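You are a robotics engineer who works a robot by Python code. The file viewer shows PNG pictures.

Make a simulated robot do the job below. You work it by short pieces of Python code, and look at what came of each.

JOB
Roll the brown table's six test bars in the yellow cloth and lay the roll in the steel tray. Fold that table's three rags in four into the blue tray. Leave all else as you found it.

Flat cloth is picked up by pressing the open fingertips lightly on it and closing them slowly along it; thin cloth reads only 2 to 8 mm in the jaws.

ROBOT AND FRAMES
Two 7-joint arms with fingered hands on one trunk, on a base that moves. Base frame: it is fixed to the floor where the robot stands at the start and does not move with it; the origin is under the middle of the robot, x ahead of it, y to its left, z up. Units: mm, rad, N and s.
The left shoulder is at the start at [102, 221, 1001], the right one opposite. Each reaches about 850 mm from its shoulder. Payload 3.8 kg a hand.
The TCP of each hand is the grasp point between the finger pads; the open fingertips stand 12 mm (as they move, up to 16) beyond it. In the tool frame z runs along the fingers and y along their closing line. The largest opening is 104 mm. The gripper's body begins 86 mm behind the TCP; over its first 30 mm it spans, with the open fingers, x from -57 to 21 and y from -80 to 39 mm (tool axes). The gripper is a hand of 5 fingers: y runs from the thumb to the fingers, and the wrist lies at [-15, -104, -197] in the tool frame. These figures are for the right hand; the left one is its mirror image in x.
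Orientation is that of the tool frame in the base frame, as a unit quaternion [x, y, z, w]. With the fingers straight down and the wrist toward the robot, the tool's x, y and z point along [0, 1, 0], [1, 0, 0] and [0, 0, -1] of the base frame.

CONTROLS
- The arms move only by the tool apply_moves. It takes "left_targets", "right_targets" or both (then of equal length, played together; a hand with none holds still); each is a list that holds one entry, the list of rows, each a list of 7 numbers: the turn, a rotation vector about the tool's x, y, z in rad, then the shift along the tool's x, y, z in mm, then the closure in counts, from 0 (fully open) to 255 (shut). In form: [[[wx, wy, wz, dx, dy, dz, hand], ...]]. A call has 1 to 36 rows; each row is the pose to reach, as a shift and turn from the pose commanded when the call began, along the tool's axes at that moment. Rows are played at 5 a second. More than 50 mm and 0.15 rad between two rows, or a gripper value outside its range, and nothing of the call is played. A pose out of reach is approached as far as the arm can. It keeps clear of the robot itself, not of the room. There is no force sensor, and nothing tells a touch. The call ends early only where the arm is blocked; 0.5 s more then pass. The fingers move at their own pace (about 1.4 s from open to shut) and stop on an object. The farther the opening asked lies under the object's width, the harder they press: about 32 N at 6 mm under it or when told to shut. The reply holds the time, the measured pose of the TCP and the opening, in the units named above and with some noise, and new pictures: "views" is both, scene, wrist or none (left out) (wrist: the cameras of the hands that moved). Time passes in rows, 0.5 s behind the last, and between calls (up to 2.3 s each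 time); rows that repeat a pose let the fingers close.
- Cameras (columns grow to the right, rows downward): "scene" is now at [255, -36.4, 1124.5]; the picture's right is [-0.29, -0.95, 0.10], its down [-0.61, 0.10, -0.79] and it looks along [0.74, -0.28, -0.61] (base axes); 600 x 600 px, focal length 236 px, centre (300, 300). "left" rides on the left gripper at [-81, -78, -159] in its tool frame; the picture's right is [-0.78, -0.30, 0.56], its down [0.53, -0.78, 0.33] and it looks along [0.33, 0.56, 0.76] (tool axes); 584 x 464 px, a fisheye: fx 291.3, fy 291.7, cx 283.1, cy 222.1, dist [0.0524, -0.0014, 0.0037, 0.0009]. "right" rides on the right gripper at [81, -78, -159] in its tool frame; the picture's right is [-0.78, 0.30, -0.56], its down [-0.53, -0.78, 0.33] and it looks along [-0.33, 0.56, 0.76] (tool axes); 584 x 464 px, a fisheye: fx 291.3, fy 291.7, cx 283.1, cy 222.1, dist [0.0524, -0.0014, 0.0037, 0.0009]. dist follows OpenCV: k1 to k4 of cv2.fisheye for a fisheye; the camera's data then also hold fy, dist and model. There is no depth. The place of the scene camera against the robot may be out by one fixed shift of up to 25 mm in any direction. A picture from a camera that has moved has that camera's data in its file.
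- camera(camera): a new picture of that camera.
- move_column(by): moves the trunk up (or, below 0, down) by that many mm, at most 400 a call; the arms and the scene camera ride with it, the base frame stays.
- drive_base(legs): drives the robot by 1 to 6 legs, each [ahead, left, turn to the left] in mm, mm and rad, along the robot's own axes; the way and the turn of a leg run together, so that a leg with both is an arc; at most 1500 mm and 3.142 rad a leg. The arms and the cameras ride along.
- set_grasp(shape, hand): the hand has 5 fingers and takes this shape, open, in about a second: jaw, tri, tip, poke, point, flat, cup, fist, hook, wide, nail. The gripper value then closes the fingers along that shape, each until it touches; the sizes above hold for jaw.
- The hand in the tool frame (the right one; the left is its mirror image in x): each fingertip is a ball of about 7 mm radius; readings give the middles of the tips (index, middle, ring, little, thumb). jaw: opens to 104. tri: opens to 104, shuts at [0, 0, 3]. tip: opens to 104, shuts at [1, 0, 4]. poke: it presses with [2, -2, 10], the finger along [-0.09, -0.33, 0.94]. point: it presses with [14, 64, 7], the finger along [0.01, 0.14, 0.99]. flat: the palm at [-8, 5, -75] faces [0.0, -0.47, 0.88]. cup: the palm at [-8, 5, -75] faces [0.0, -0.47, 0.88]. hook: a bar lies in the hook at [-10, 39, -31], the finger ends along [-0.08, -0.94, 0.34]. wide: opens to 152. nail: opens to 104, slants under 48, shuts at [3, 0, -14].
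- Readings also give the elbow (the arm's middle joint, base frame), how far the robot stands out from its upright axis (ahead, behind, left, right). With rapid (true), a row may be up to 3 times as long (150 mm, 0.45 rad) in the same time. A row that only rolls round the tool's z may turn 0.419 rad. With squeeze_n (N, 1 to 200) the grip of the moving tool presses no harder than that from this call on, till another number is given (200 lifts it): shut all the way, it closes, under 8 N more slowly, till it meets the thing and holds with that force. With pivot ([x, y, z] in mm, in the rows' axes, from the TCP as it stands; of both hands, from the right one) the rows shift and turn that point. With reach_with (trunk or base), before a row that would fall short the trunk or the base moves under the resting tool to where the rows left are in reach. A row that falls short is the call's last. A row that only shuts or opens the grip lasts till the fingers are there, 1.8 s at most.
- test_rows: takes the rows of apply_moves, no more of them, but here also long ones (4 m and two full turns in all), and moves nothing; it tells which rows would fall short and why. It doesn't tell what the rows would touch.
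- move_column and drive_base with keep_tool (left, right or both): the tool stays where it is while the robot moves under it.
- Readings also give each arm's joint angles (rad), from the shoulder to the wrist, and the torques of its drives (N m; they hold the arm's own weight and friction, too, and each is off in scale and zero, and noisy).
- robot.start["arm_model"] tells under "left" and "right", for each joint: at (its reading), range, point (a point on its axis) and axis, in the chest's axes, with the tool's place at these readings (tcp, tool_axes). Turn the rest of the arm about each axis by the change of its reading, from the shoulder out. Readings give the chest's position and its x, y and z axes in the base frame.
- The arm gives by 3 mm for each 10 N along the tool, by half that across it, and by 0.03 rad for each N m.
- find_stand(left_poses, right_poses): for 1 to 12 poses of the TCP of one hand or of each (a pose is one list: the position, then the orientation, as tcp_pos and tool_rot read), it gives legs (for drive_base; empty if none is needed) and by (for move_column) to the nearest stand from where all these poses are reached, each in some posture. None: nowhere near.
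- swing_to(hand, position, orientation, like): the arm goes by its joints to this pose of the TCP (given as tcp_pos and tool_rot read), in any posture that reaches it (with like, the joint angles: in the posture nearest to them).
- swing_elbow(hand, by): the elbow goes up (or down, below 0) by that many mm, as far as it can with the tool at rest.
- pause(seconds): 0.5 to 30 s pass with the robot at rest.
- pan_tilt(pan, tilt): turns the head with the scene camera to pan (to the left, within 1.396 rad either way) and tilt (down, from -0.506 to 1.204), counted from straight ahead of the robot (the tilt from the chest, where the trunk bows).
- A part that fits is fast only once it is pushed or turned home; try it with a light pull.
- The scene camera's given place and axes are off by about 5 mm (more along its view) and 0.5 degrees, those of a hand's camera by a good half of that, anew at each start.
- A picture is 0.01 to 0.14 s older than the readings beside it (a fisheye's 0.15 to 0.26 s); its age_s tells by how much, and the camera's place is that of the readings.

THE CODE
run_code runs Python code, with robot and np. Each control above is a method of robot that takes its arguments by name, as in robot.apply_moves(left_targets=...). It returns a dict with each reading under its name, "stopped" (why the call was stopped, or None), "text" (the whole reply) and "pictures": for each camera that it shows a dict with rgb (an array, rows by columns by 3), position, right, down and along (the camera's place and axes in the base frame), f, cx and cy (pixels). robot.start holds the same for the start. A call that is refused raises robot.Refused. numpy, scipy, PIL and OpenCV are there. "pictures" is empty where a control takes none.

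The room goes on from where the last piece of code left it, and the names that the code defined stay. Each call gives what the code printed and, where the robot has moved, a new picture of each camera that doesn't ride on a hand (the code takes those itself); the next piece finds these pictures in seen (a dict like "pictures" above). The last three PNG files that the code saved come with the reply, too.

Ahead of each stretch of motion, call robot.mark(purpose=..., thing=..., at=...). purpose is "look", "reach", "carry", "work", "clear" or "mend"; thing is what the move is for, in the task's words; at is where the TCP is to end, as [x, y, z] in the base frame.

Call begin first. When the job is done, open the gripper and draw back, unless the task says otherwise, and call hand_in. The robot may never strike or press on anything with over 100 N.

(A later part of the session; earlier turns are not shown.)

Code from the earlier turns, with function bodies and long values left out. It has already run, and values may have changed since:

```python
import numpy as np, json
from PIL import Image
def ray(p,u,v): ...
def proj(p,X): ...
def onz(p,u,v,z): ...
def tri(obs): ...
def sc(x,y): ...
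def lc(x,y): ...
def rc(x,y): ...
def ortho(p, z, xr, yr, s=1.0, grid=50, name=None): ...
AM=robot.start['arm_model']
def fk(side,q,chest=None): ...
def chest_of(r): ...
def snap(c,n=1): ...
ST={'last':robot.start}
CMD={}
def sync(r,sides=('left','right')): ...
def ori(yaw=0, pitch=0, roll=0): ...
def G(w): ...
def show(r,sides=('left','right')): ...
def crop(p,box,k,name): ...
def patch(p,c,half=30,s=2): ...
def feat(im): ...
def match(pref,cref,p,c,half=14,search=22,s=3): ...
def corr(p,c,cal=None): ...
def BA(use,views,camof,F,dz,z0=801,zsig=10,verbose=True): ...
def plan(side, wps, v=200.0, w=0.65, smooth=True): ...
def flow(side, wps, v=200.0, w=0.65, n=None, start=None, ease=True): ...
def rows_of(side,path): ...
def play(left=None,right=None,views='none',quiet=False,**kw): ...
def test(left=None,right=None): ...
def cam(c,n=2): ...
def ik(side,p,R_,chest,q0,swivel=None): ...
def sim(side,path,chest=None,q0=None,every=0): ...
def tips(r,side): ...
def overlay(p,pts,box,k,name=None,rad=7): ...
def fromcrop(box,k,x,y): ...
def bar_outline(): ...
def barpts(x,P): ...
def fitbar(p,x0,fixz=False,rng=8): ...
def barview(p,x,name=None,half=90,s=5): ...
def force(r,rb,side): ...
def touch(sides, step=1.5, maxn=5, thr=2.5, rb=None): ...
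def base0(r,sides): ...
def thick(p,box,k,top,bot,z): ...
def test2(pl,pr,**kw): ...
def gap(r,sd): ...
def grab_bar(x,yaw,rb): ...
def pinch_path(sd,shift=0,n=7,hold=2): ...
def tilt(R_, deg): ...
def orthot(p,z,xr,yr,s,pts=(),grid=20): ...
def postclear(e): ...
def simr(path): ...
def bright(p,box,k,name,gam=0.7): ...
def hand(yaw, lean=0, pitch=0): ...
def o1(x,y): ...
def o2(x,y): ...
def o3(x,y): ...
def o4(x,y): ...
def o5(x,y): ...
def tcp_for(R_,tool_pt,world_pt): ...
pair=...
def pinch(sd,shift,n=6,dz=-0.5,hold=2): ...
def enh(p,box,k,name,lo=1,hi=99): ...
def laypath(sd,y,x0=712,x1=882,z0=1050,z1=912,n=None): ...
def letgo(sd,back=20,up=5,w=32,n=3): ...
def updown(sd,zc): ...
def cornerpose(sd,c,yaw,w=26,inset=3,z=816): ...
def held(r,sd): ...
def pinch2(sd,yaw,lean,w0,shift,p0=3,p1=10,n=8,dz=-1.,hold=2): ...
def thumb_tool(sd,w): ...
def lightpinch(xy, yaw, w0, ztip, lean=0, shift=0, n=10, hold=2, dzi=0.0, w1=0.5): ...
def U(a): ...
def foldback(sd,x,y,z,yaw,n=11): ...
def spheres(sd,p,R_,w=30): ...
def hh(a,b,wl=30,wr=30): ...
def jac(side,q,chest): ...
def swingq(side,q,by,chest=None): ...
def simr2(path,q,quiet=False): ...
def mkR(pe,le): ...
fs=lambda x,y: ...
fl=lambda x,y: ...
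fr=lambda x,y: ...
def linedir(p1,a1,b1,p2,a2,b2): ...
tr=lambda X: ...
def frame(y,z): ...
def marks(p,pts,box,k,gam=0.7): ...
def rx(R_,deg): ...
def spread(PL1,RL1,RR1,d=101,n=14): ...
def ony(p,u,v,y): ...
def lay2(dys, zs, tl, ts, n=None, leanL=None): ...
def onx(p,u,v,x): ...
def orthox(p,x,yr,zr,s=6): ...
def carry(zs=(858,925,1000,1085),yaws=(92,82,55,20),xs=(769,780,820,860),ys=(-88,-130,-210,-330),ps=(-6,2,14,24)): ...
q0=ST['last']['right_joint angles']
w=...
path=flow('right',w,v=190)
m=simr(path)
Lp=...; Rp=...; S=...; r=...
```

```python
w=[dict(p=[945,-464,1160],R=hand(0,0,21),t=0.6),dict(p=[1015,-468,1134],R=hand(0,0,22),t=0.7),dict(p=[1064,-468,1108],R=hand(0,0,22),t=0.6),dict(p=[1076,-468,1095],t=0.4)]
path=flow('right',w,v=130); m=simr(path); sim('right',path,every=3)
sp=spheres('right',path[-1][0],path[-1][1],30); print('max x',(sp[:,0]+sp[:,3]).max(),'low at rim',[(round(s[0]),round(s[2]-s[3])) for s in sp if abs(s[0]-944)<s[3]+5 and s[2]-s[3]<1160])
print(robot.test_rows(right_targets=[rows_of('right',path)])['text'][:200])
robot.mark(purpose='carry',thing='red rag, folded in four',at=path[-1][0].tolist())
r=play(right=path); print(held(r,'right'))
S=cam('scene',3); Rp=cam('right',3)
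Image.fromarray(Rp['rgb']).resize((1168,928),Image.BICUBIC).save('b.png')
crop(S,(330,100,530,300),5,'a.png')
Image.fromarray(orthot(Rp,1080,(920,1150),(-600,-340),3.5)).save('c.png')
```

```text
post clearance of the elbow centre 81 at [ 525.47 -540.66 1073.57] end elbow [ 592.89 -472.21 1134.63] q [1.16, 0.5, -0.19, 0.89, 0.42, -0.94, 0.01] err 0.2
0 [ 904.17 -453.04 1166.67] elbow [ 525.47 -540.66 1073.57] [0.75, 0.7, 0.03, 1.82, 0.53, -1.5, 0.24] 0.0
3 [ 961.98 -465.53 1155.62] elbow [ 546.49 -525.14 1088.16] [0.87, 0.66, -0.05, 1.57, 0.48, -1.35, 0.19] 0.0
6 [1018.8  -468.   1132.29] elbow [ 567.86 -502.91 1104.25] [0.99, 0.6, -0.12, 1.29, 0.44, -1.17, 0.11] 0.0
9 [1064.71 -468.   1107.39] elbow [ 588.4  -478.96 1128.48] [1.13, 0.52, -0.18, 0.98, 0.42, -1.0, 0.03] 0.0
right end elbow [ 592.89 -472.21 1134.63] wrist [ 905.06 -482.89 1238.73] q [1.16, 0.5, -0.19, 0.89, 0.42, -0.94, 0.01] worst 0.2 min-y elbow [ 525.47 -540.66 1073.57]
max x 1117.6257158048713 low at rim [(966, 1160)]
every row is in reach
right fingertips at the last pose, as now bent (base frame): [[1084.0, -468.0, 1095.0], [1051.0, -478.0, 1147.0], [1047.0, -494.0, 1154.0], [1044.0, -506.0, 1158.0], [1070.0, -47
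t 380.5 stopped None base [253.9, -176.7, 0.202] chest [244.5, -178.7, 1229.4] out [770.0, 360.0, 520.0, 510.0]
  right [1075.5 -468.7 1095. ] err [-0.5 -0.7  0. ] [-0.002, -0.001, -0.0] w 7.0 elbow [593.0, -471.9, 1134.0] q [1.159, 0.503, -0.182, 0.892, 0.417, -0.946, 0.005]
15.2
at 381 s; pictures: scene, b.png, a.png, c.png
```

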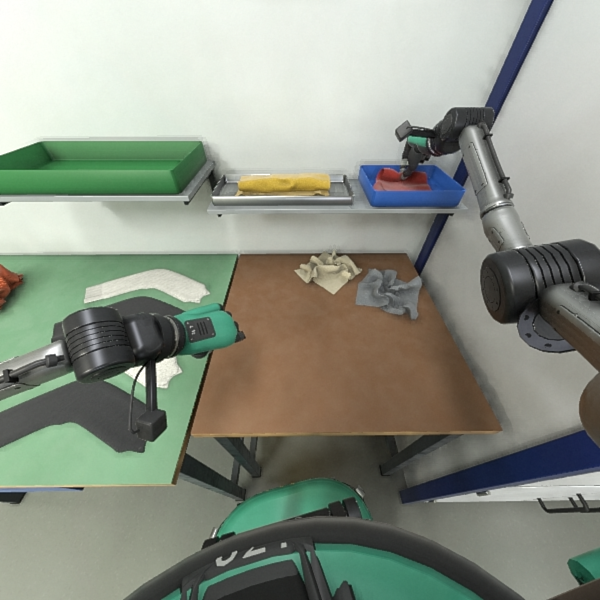

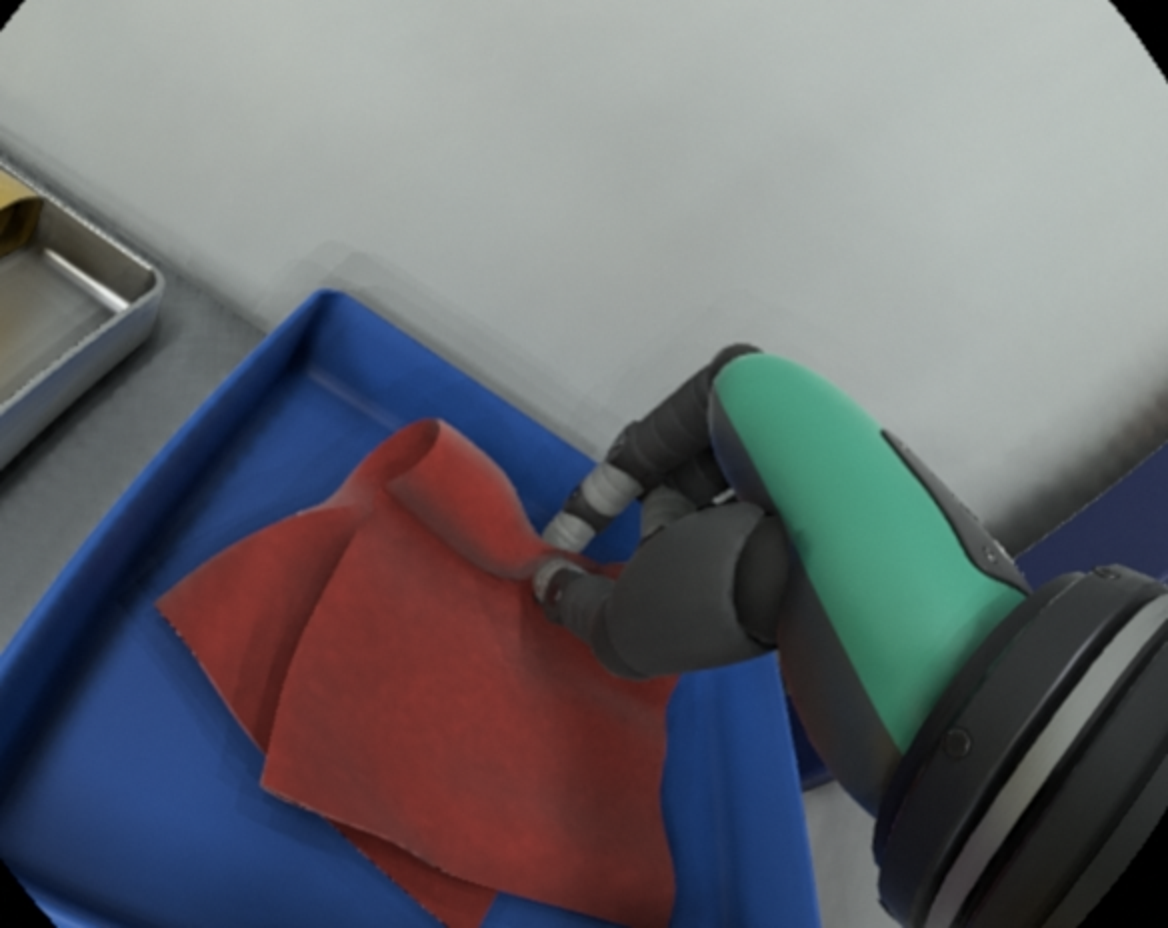

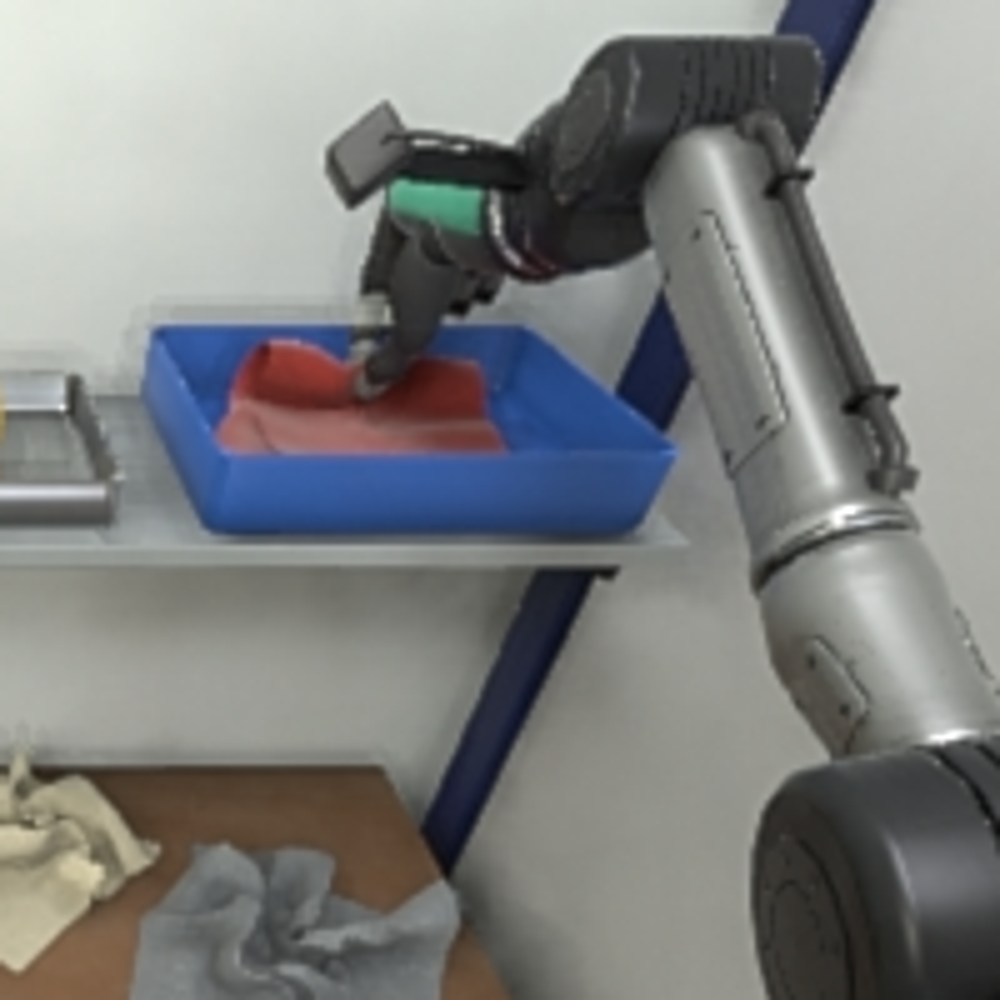

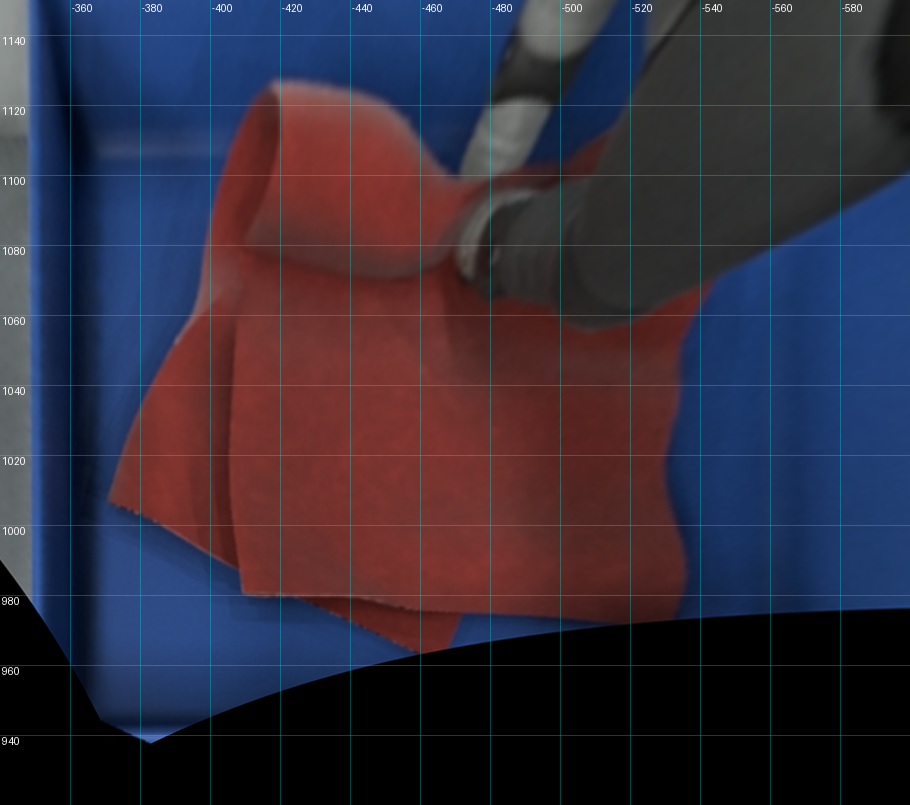

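```python
Rh=dict(Rp); Rn=CMD['right'][1]; pn=np.array(r['right_tcp_pos']); Ro=hand(2,0,20); po=np.array([885.1,-446.1,1166.6])
Q=Ro*Rn.inv()
Rh['position']=po+Q.apply(np.array(Rp['position'])-pn)
for k in('right','down','along'): Rh[k]=Q.apply(Rp[k])
for nm,obs in dict(C=[(S,403.6,169),(Lp,65.4,60),(Rh,209,221.5)],O=[(S,461,178.4),(Lp,95.7,11.7)],M2=[(S,378.6,219),(Lp,128.6,85.7),(Rh,138.5,282.5)],M=[(S,397,230),(Lp,137,57),(Rh,146.5,348.5)],T=[(S,440.4,226.4),(Lp,146,24.3),(Rh,262.5,367.5)],B=[(S,411,229),(Lp,150.7,53)]).items():
    X,e=tri(obs); print(nm,X-po,e)
print('now C',tri([(S,330+268/5,100+342/5),(Rp,218,210)]))
enh(Rp,(60,180,360,464),4,'a.png')
```

```text
C [ 5.9  56.22  3.3 ] [1.5, 1.6, 2.6]
O [  4.93 -73.69 -17.16] [4.7, 4.7]
M2 [  21.64   74.71 -114.42] [4.2, 5.0, 4.7]
M [ -25.34   43.69 -118.4 ] [5.6, 8.7, 8.3]
T [   5.41  -74.07 -122.17] [0.6, 3.5, 3.4]
B [  34.89  -21.43 -144.61] [0.5, 0.5]
now C (array([1075.89, -411.55, 1114.85]), [2.9, 2.9])
at 381 s; pictures: a.png
```

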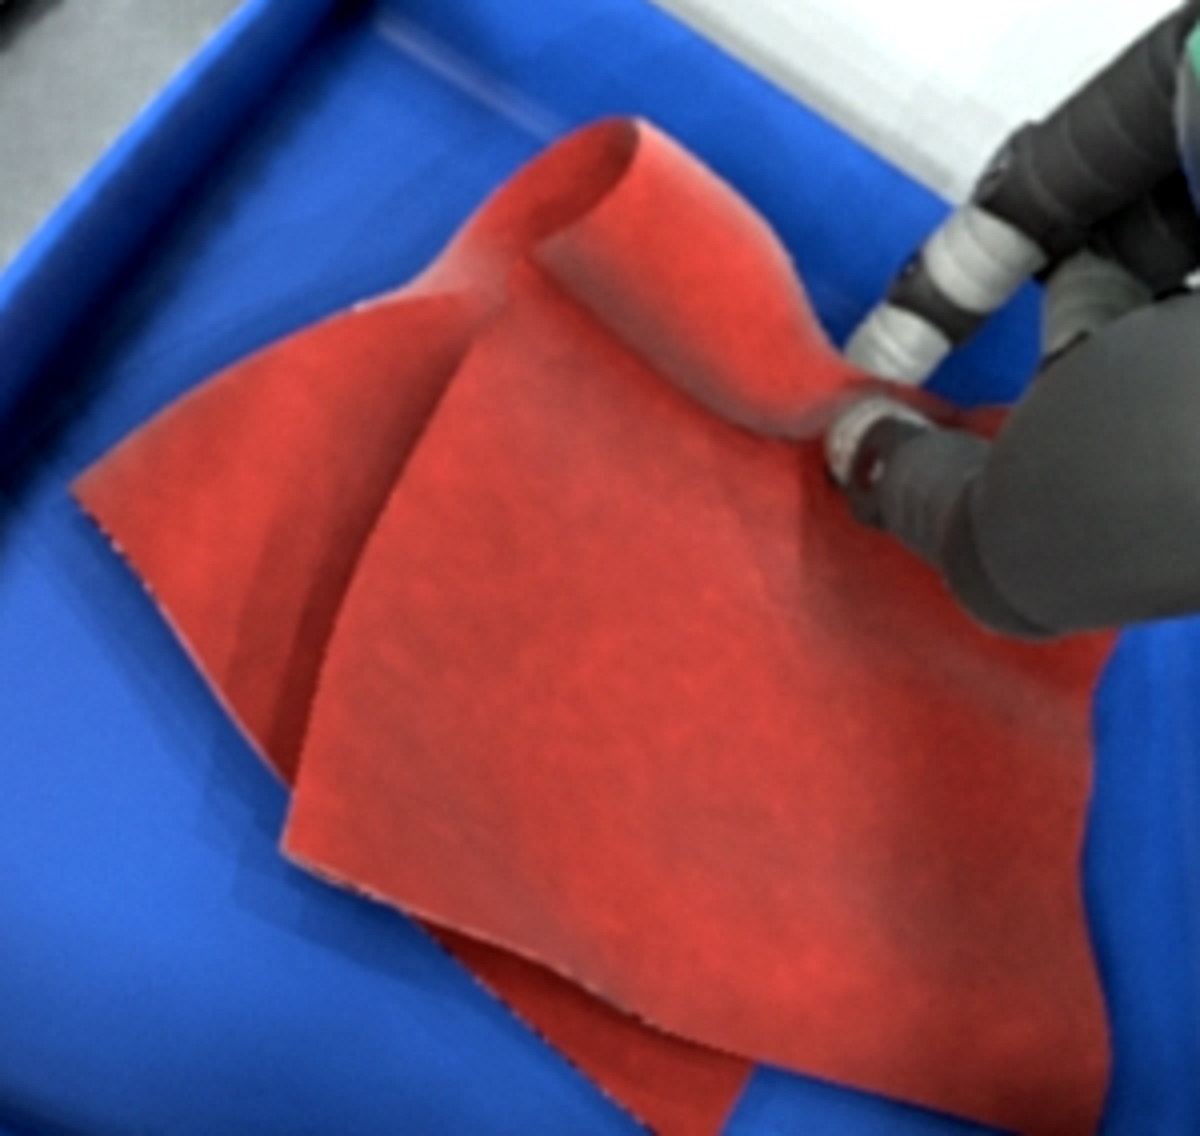

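```python
w=[dict(p=[1058,-472,1135],R=hand(3,3,24),t=0.5),dict(p=[1020,-486,1190],R=hand(8,8,28),t=0.6),dict(p=[990,-500,1228],R=hand(14,12,30),t=0.6)]
path=flow('right',w,v=150); sim('right',path,every=2); m=simr(path)
sp=spheres('right',path[-1][0],path[-1][1],1); print('min y',(sp[:,1]-sp[:,3]).min())
print(robot.test_rows(right_targets=[rows_of('right',path)])['text'][:100])
```

```text
0 [1070.53 -468.84 1109.49] elbow [ 590.76 -476.67 1133.37] [1.15, 0.52, -0.18, 0.94, 0.43, -0.98, -0.02] 0.0
2 [1054.67 -472.94 1140.88] elbow [ 584.53 -490.01 1129.78] [1.12, 0.56, -0.17, 1.07, 0.47, -1.04, -0.05] 0.0
4 [1029.75 -482.02 1176.98] elbow [ 573.6  -510.06 1124.85] [1.07, 0.63, -0.13, 1.24, 0.54, -1.11, -0.11] 0.0
6 [1008.03 -491.19 1205.83] elbow [ 564.91 -526.64 1125.5 ] [1.05, 0.69, -0.09, 1.34, 0.63, -1.16, -0.19] 0.0
8 [ 990. -500. 1228.] elbow [ 557.9  -539.95 1128.51] [1.03, 0.74, -0.06, 1.39, 0.72, -1.19, -0.28] 0.0
right end elbow [ 557.9  -539.95 1128.51] wrist [ 804.06 -536.02 1347.12] q [1.03, 0.74, -0.06, 1.39, 0.72, -1.19, -0.28] worst 0.0 min-y elbow [ 557.9  -539.95 1128.51]
post clearance of the elbow centre 82 at [ 557.9  -539.95 1128.51] end elbow [ 557.9  -539.95 1128.51] q [1.03, 0.74, -0.06, 1.39, 0.72, -1.19, -0.28] err 0.0
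min y -585.9405236834774
every row is in reach
right fingertips at the last pose, as now bent (base frame): [[998.0, -498.0,
at 381 s; pictures: scene
```

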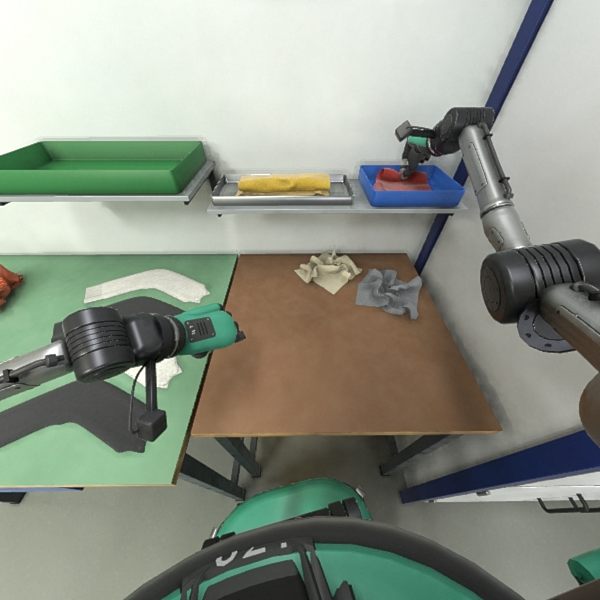

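```python
robot.mark(purpose='mend',thing='red rag, skewed fold',at=[992,-496,1226])
r=robot.swing_elbow(hand='right',by=-16); ST['last']=r; show(r,('right',))
w=[dict(p=[1058,-472,1135],R=hand(3,3,24),t=0.5),dict(p=[1020,-484,1190],R=hand(8,8,27),t=0.6),dict(p=[992,-496,1226],R=hand(12,13,28),t=0.6)]
path=flow('right',w,v=150); m=simr(path)
if m>105:
    r=play(right=path); print(held(r,'right'))
    S=cam('scene',3); Rp=cam('right',3); Lp=cam('left',3)
    Image.fromarray(Rp['rgb']).resize((1168,928),Image.BICUBIC).save('b.png')
    crop(S,(330,80,530,280),5,'a.png'); enh(Lp,(0,0,170,150),6,'c.png')
```

```text
t 381.2 stopped None base [253.9, -176.7, 0.202] chest [244.3, -178.5, 1229.8] out [770.0, 360.0, 520.0, 520.0]
  right [1075.6 -469.3 1094.1] err [-0.4 -1.3 -0.9] [-0.002, -0.001, -0.0] w 7.0 elbow [592.8, -467.0, 1131.1] q [1.15, 0.475, -0.122, 0.892, 0.379, -0.953, -0.024]
post clearance of the elbow centre 97 at [ 566.55 -524.65 1127.86] end elbow [ 566.55 -524.65 1127.86] q [1.06, 0.68, -0.04, 1.39, 0.61, -1.25, -0.27] err 0.0
at 381 s; pictures: scene
```

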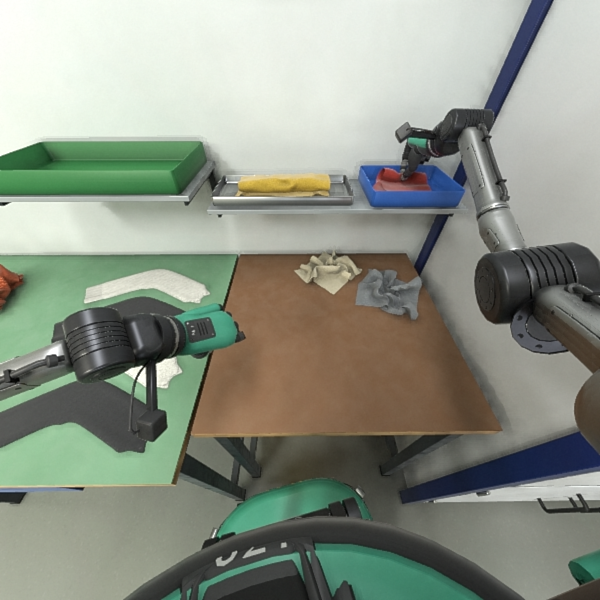

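```python
r=play(right=path); print(held(r,'right'))
S=cam('scene',3); Rp=cam('right',3); Lp=cam('left',3)
Image.fromarray(Rp['rgb']).resize((1168,928),Image.BICUBIC).save('b.png')
crop(S,(330,80,530,280),5,'a.png'); enh(Lp,(0,0,170,150),6,'c.png')
```

```text
t 383.4 stopped None base [253.9, -176.7, 0.202] chest [244.2, -178.8, 1229.8] out [680.0, 360.0, 520.0, 510.0]
  right [ 991.3 -496.9 1225.3] err [-0.7 -0.9 -0.7] [-0.002, -0.005, -0.001] w 7.0 elbow [566.0, -526.1, 1126.1] q [1.051, 0.682, -0.042, 1.4, 0.607, -1.244, -0.264]
15.2
at 386 s; pictures: scene, b.png, a.png, c.png
```

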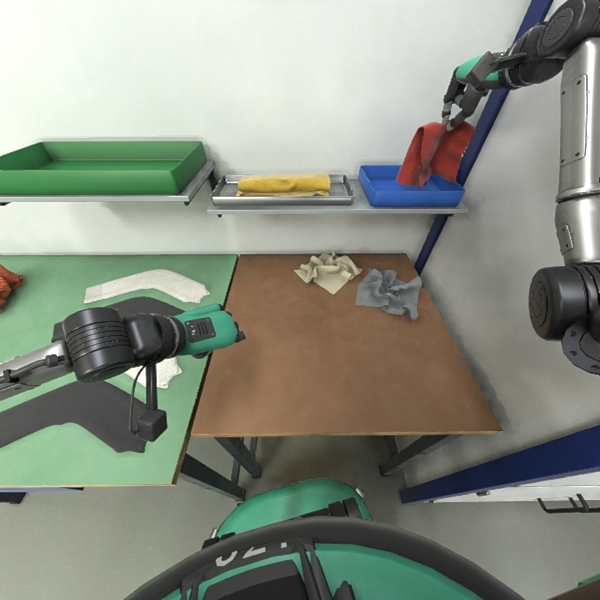

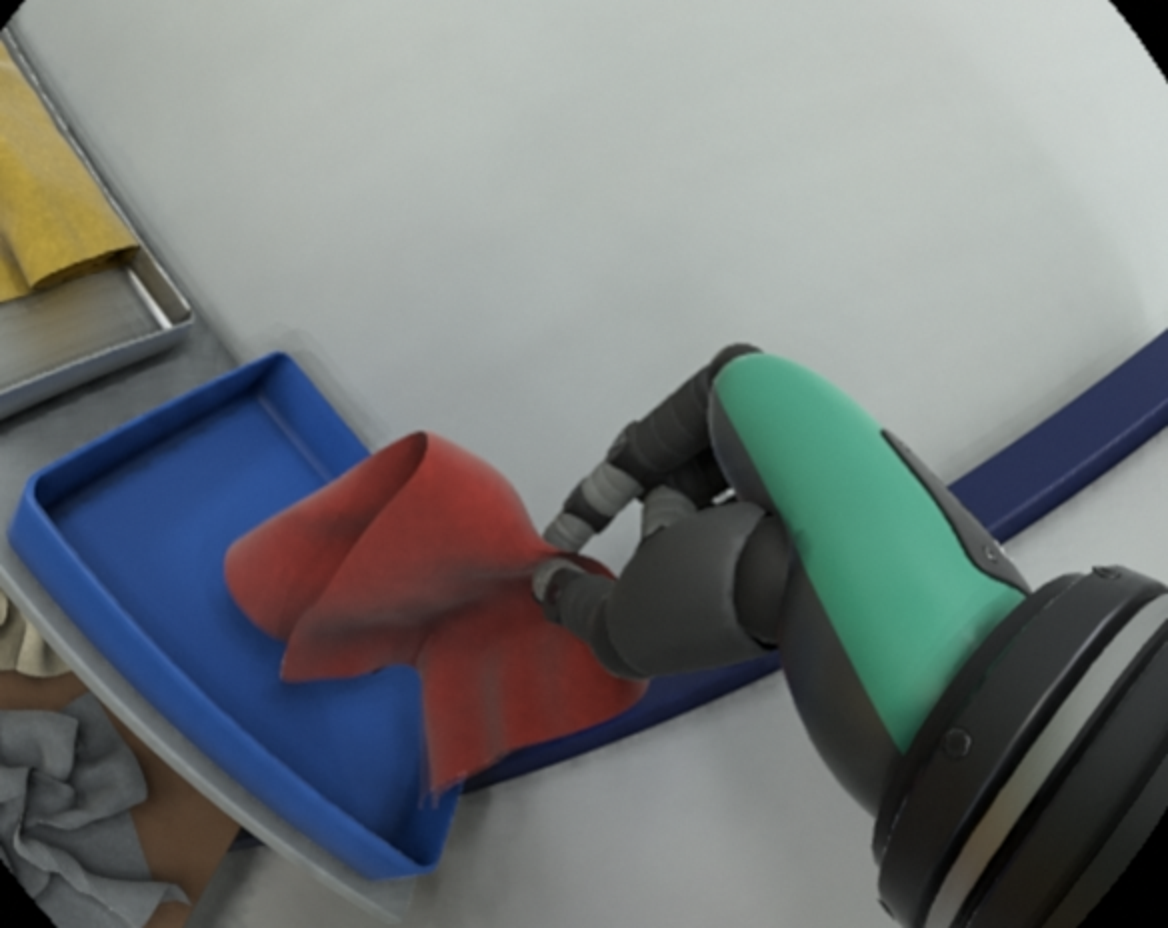

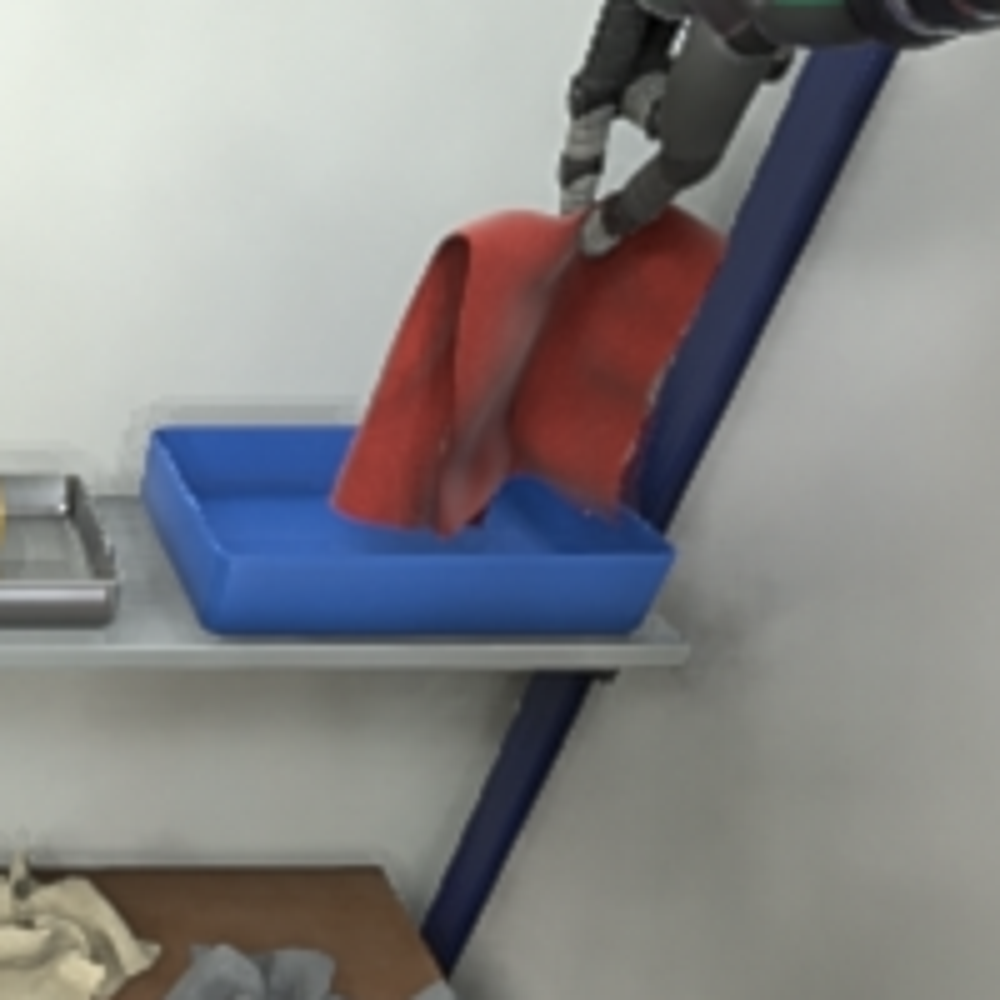

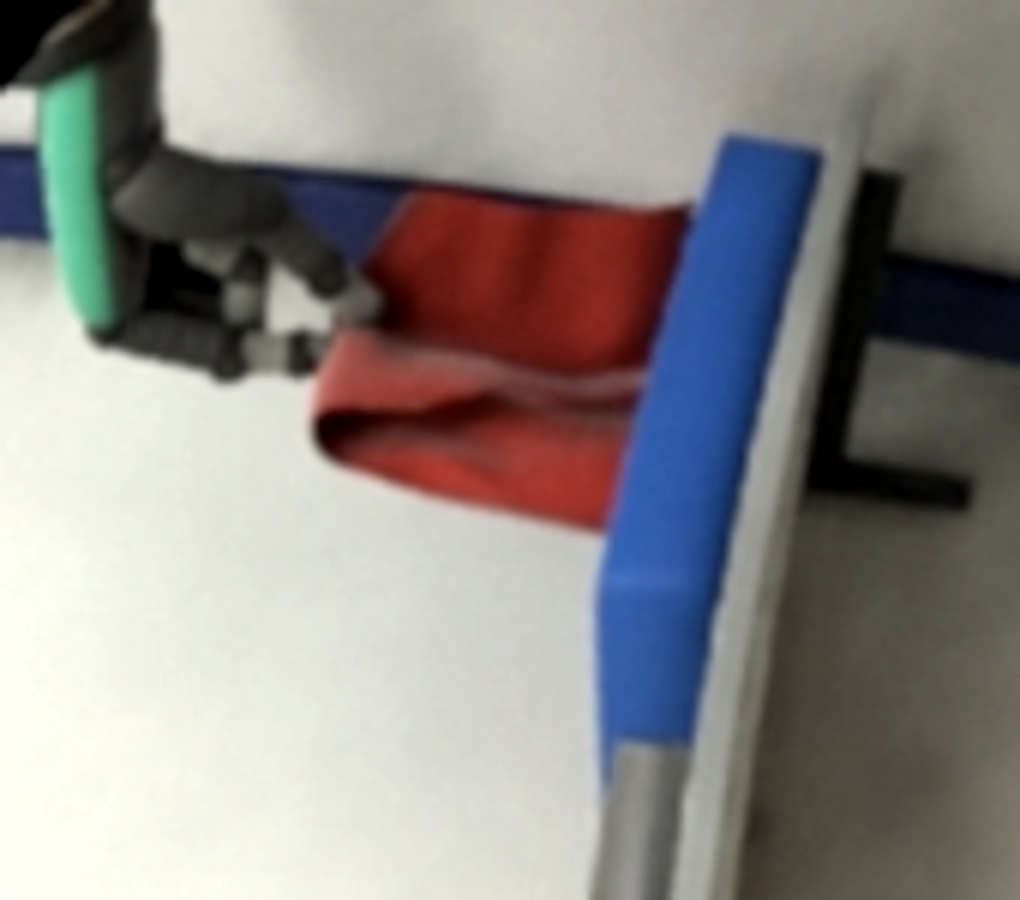

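```python
po=np.array(r['right_tcp_pos'])
for nm,obs in dict(C=[(S,421.4,127.2),(Rp,211,216)],O=[(S,475,128.6),(Rp,324,342)],M2=[(S,396.6,181.6),(Rp,113,286)],M=[(S,419,187),(Rp,141,340)],T=[(S,453.6,184),(Rp,217,400)]).items():
    X,e=tri(obs); print(nm,X,X-po,e)
enh(Rp,(90,190,350,430),4,'a.png'); enh(S,(385,110,485,200),10,'b.png')
```

```text
C [ 975.89 -437.   1225.22] [-15.41  59.9   -0.08] [1.9, 1.9]
O [ 995.59 -564.43 1217.91] [  4.29 -67.53  -7.39] [0.4, 0.4]
M2 [ 986.91 -427.87 1110.49] [  -4.39   69.03 -114.81] [4.0, 4.0]
M [ 970.67 -476.42 1105.6 ] [ -20.63   20.48 -119.7 ] [0.6, 0.6]
T [ 970.13 -558.57 1113.02] [ -21.17  -61.67 -112.28] [1.4, 1.4]
at 386 s; pictures: a.png, b.png
```

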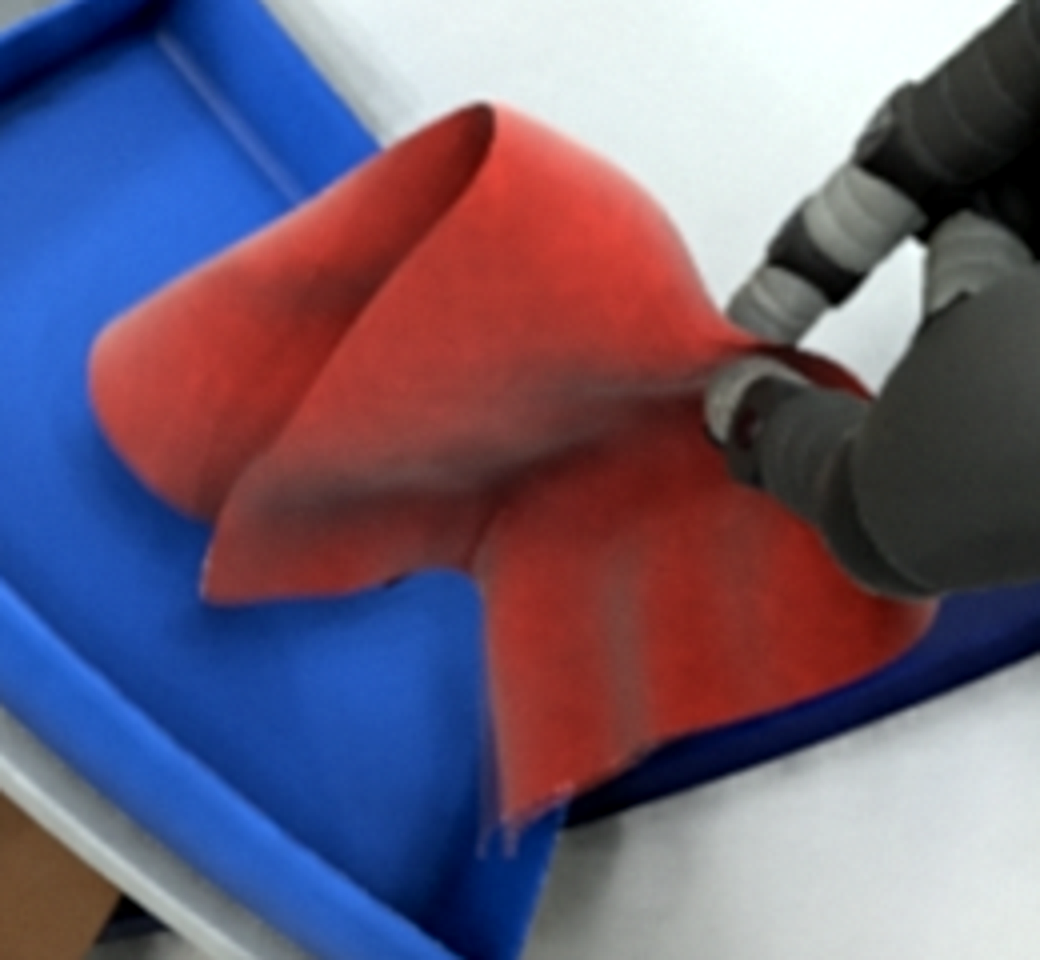

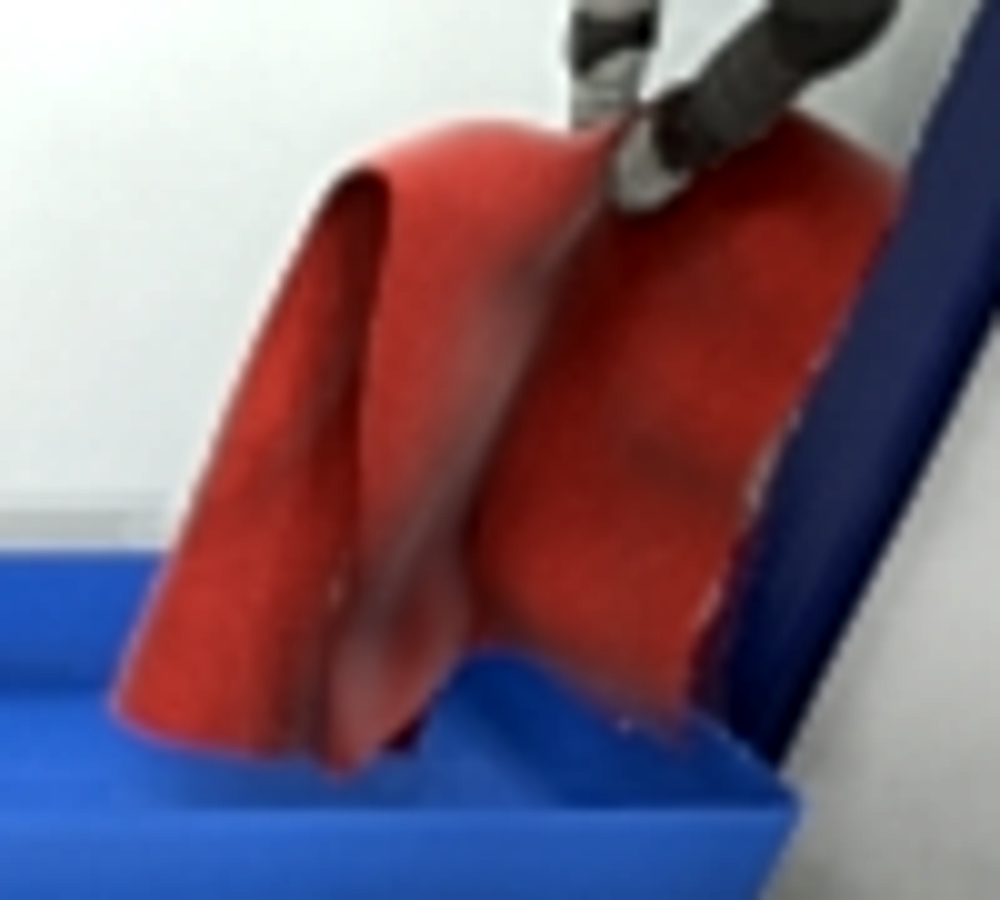

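```python
for yaw,lean,pit in((10,13,24),(8,16,20),(4,16,20),(10,18,16)):
    w=[dict(p=[950,-498,1252],R=hand(yaw,lean,pit),t=0.5),dict(p=[902,-506,1240],t=0.5),dict(p=[896,-511,1185],t=0.5),dict(p=[945,-503,1160],t=0.6),dict(p=[1015,-490,1134],R=hand(yaw,lean,22),t=0.7),dict(p=[1062,-480,1108],t=0.6),dict(p=[1074,-478,1095],t=0.4)]
    path=flow('right',w,v=130); m=simr(path)
    print(min((lambda sp:(sp[:,1]-sp[:,3]).min())(spheres('right',a[0],a[1],1)) for a in path))
```

```text
post clearance of the elbow centre 60 at [ 511.47 -561.65 1079.75] end elbow [ 590.94 -474.78 1133.23] q [1.15, 0.51, -0.17, 0.89, 0.47, -0.93, -0.32] err 0.2
-572.9844063269821
post clearance of the elbow centre 60 at [ 520.7  -562.01 1092.55] end elbow [ 589.86 -474.71 1130.21] q [1.14, 0.51, -0.21, 0.93, 0.4, -0.93, -0.25] err 0.2
-558.0315084530124
post clearance of the elbow centre 62 at [ 517.39 -560.1  1085.58] end elbow [ 590.61 -471.92 1129.75] q [1.14, 0.51, -0.24, 0.94, 0.31, -0.94, -0.14] err 0.2
-553.2151798959699
post clearance of the elbow centre 60 at [ 523.18 -562.08 1096.28] end elbow [ 588.9  -477.05 1129.72] q [1.14, 0.52, -0.22, 0.93, 0.43, -0.92, -0.3] err 0.2
-556.4359554610082
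at 386 s; pictures: none, as the robot has not moved
```

```python
q0=ST['last']['right_joint angles']
def relay(yaw,lean,pit,y0=-505,y1=-474):
    f=lambda x:y0+(y1-y0)*(x-896)/178
    w=[dict(p=[950,-494,1252],R=hand(yaw,lean,pit),t=0.5),dict(p=[904,y0+4,1240],t=0.5),dict(p=[897,y0,1185],t=0.5),dict(p=[945,f(945),1160],t=0.6),dict(p=[1015,f(1015),1134],R=hand(yaw,lean,22),t=0.7),dict(p=[1062,f(1062),1108],t=0.6),dict(p=[1074,y1,1095],t=0.4)]
    return flow('right',w,v=130)
for by in(0,-4,-8,-12):
    q,e=swingq('right',q0,by) if by else (q0,None); print(by,e)
    for a in((8,16,20),(8,20,10)): simr2(relay(*a),q)
```

```text
0 None
clear 62 at [ 516.94 -559.91 1084.74] end elbow [ 590.04 -473.62 1129.7 ] q [1.14, 0.51, -0.21, 0.93, 0.39, -0.93, -0.24] worst 0.2
clear 69 at [ 542.42 -553.   1116.23] end elbow [ 588.64 -476.57 1128.59] q [1.13, 0.52, -0.27, 0.96, 0.36, -0.92, -0.22] worst 0.2
-4 [ 569.3  -515.6  1122.36]
clear 76 at [ 528.96 -545.62 1084.69] end elbow [ 591.   -467.44 1127.08] q [1.13, 0.48, -0.16, 0.93, 0.36, -0.94, -0.27] worst 0.2
clear 81 at [ 547.18 -541.15 1108.8 ] end elbow [ 589.47 -470.51 1125.58] q [1.12, 0.5, -0.22, 0.96, 0.33, -0.93, -0.25] worst 0.2
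-8 [ 573.57 -503.69 1118.52]
clear 93 at [ 535.58 -529.46 1077.43] end elbow [ 592.1  -460.3  1124.58] q [1.13, 0.45, -0.1, 0.93, 0.31, -0.95, -0.31] worst 0.2
clear 95 at [ 552.31 -527.3  1101.53] end elbow [ 590.44 -463.43 1122.61] q [1.12, 0.47, -0.15, 0.96, 0.29, -0.94, -0.29] worst 0.2
-12 [ 579.73 -485.14 1114.5 ]
clear 117 at [ 544.86 -504.68 1069.42] end elbow [ 593.81 -449.12 1121.72] q [1.12, 0.4, -0.0, 0.93, 0.25, -0.96, -0.36] worst 0.2
clear 117 at [ 559.61 -505.44 1092.73] end elbow [ 591.97 -452.22 1118.99] q [1.11, 0.42, -0.06, 0.96, 0.23, -0.95, -0.34] worst 0.2
at 386 s; pictures: none, as the robot has not moved
```

```python
robot.mark(purpose='mend',thing='red rag, skewed fold',at=[1074,-474,1095])
r=robot.swing_elbow(hand='right',by=-14); ST['last']=r; show(r,('right',)); print(r['text'][:300])
path=relay(8,16,18); m=simr(path)
if m>100:
    k=int(np.argmin([a[0][0]+abs(a[0][2]-1185) for a in path]))+1
    r=play(right=path); print(held(r,'right'))
    S=cam('scene',3); Rp=cam('right',3)
    Image.fromarray(Rp['rgb']).resize((1168,928),Image.BICUBIC).save('b.png')
    crop(S,(330,100,530,300),5,'a.png')
    Image.fromarray(orthot(Rp,1080,(920,1150),(-600,-340),3.5)).save('c.png')
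```

```text
t 386.6 stopped None base [253.9, -176.7, 0.202] chest [244.3, -178.9, 1229.8] out [680.0, 360.0, 520.0, 510.0]
  right [ 991.8 -497.  1224.5] err [-0.2 -1.  -1.5] [-0.001, -0.001, 0.001] w 7.0 elbow [578.0, -492.1, 1116.3] q [1.059, 0.536, 0.115, 1.395, 0.475, -1.311, -0.38]
time: 386.6
left_tcp_pos: [640.5, -25.2, 935.2]
left_tool_rot: [0.947, 0.21, 0.236, -0.052]
left_gripper_width: 36.9
left_shape: tip
left_fingertips: [[-0.2, 25.0, 3.6], [9.2, -3.9, -46.6], [25.0, -7.8, -55.9], [37.2, -8.1, -62.0], [-0.5, -26.1, 3.3]]
left_joint angles: [0.995, 1.028, -1.304, 2.313,
post clearance of the elbow centre 108 at [ 546.03 -513.7  1077.97] end elbow [ 593.16 -453.83 1122.63] q [1.13, 0.42, -0.04, 0.93, 0.28, -0.96, -0.34] err 0.2
t 391.1 stopped None base [253.9, -176.8, 0.202] chest [244.1, -178.6, 1229.8] out [770.0, 360.0, 520.0, 500.0]
  right [1073.6 -475.2 1094.8] err [-0.4 -1.2 -0.2] [0.0, -0.003, 0.001] w 7.0 elbow [593.1, -454.9, 1121.9] q [1.122, 0.426, -0.051, 0.937, 0.279, -0.962, -0.328]
15.2
at 391 s; pictures: scene, b.png, a.png, c.png
```

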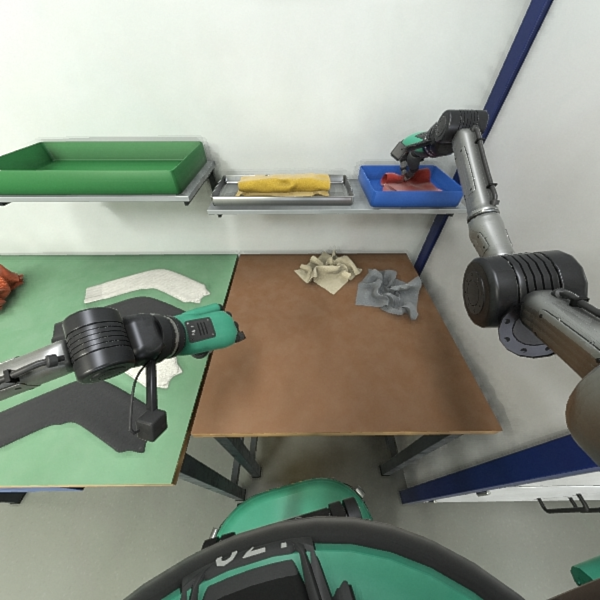

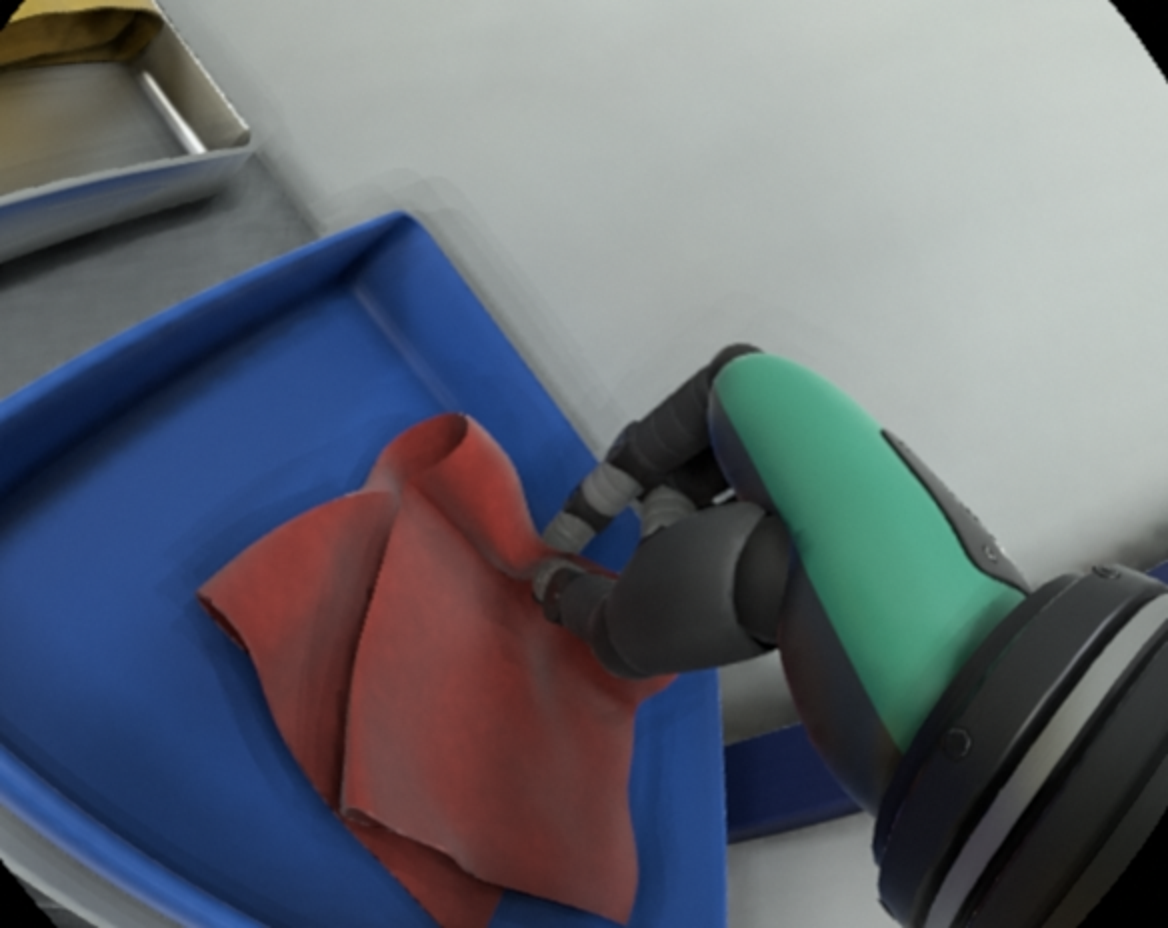

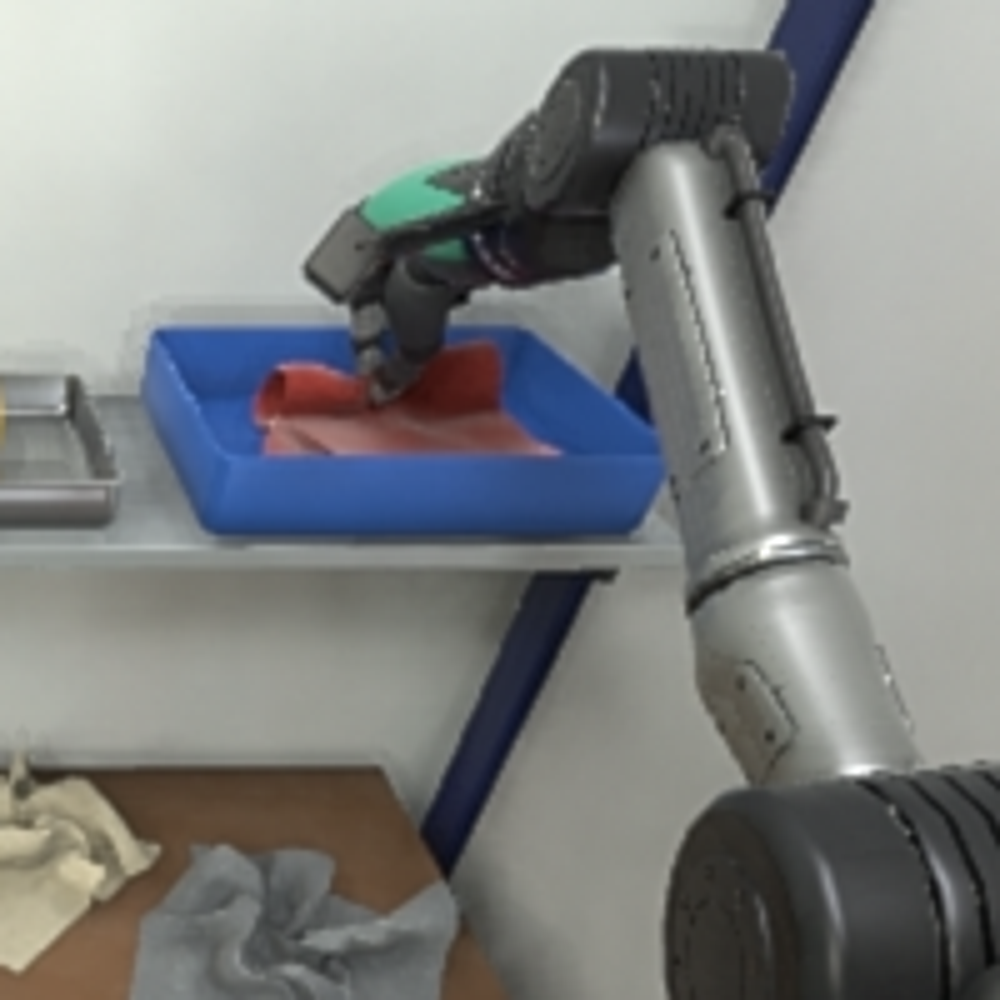

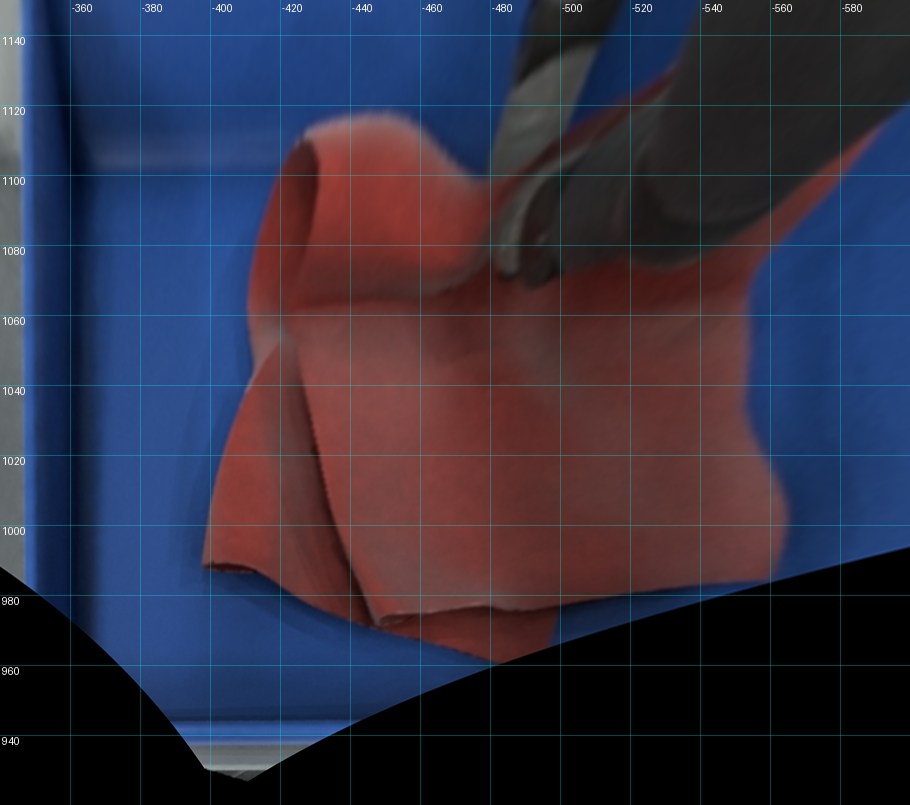

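```python
P,R_,_=CMD['right']
p1=plan('right',[dict(p=P+[2,0,12],R=hand(8,15,26),g=G(22),n=3)])
p2=flow('right',[dict(p=P+[-12,2,46],R=hand(14,16,26),t=0.5),dict(p=[1025,-456,1150],R=hand(48,26,14),g=G(26),t=0.8),dict(p=[975,-447,1132],R=hand(80,36,0),t=0.9)],start=p1[-1],v=120)
path=p1+p2; m=simr(path); sim('right',path,every=4)
sp=[spheres('right',a[0],a[1],24) for a in path]; print('max x',max((s[:,0]+s[:,3]).max() for s in sp),'min y',min((s[:,1]-s[:,3]).min() for s in sp))
fin=flow('right',[dict(p=[987,-449,1088],R=hand(84,36,0)),dict(p=[1000,-404,1094],R=hand(64,30,0))],start=path[-1]); sim('right',path+fin)
print(robot.test_rows(right_targets=[rows_of('right',path+fin)])['text'][:150])
```

```text
post clearance of the elbow centre 114 at [ 575.19 -507.96 1127.78] end elbow [ 575.19 -507.96 1127.78] q [1.09, 0.62, -0.06, 1.16, 1.01, -1.51, -1.48] err 0.0
0 [1074.67 -474.   1099.  ] elbow [ 591.67 -455.99 1121.06] [1.12, 0.43, -0.04, 0.95, 0.3, -0.95, -0.34] 0.2
4 [1065.75 -472.71 1136.79] elbow [ 589.86 -466.16 1123.67] [1.12, 0.46, -0.01, 1.03, 0.42, -1.0, -0.45] 0.0
8 [1036.39 -460.33 1149.25] elbow [ 591.22 -483.16 1143.28] [1.18, 0.53, -0.04, 1.0, 0.75, -1.22, -0.93] 0.0
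12 [ 997.85 -450.04 1143.42] elbow [ 584.39 -497.66 1139.93] [1.15, 0.58, -0.06, 1.07, 0.94, -1.43, -1.32] 0.0
right end elbow [ 575.19 -507.96 1127.78] wrist [ 854.54 -531.83 1300.38] q [1.09, 0.62, -0.06, 1.16, 1.01, -1.51, -1.48] worst 0.2 min-y elbow [ 575.19 -507.96 1127.78]
max x 1109.6649680992268 min y -594.2429704961288
right end elbow [ 585.4  -476.04 1120.48] wrist [ 877.11 -460.32 1272.33] q [1.1, 0.51, -0.16, 1.12, 0.79, -1.38, -1.13] worst 0.2 min-y elbow [ 575.19 -507.96 1127.78]
every row is in reach
right fingertips at the last pose, as now bent (base frame): [[1004.0, -398.0, 1090.0], [980.0, -398.0, 1148.0], [988.0, -404.0,
at 391 s; pictures: scene
```

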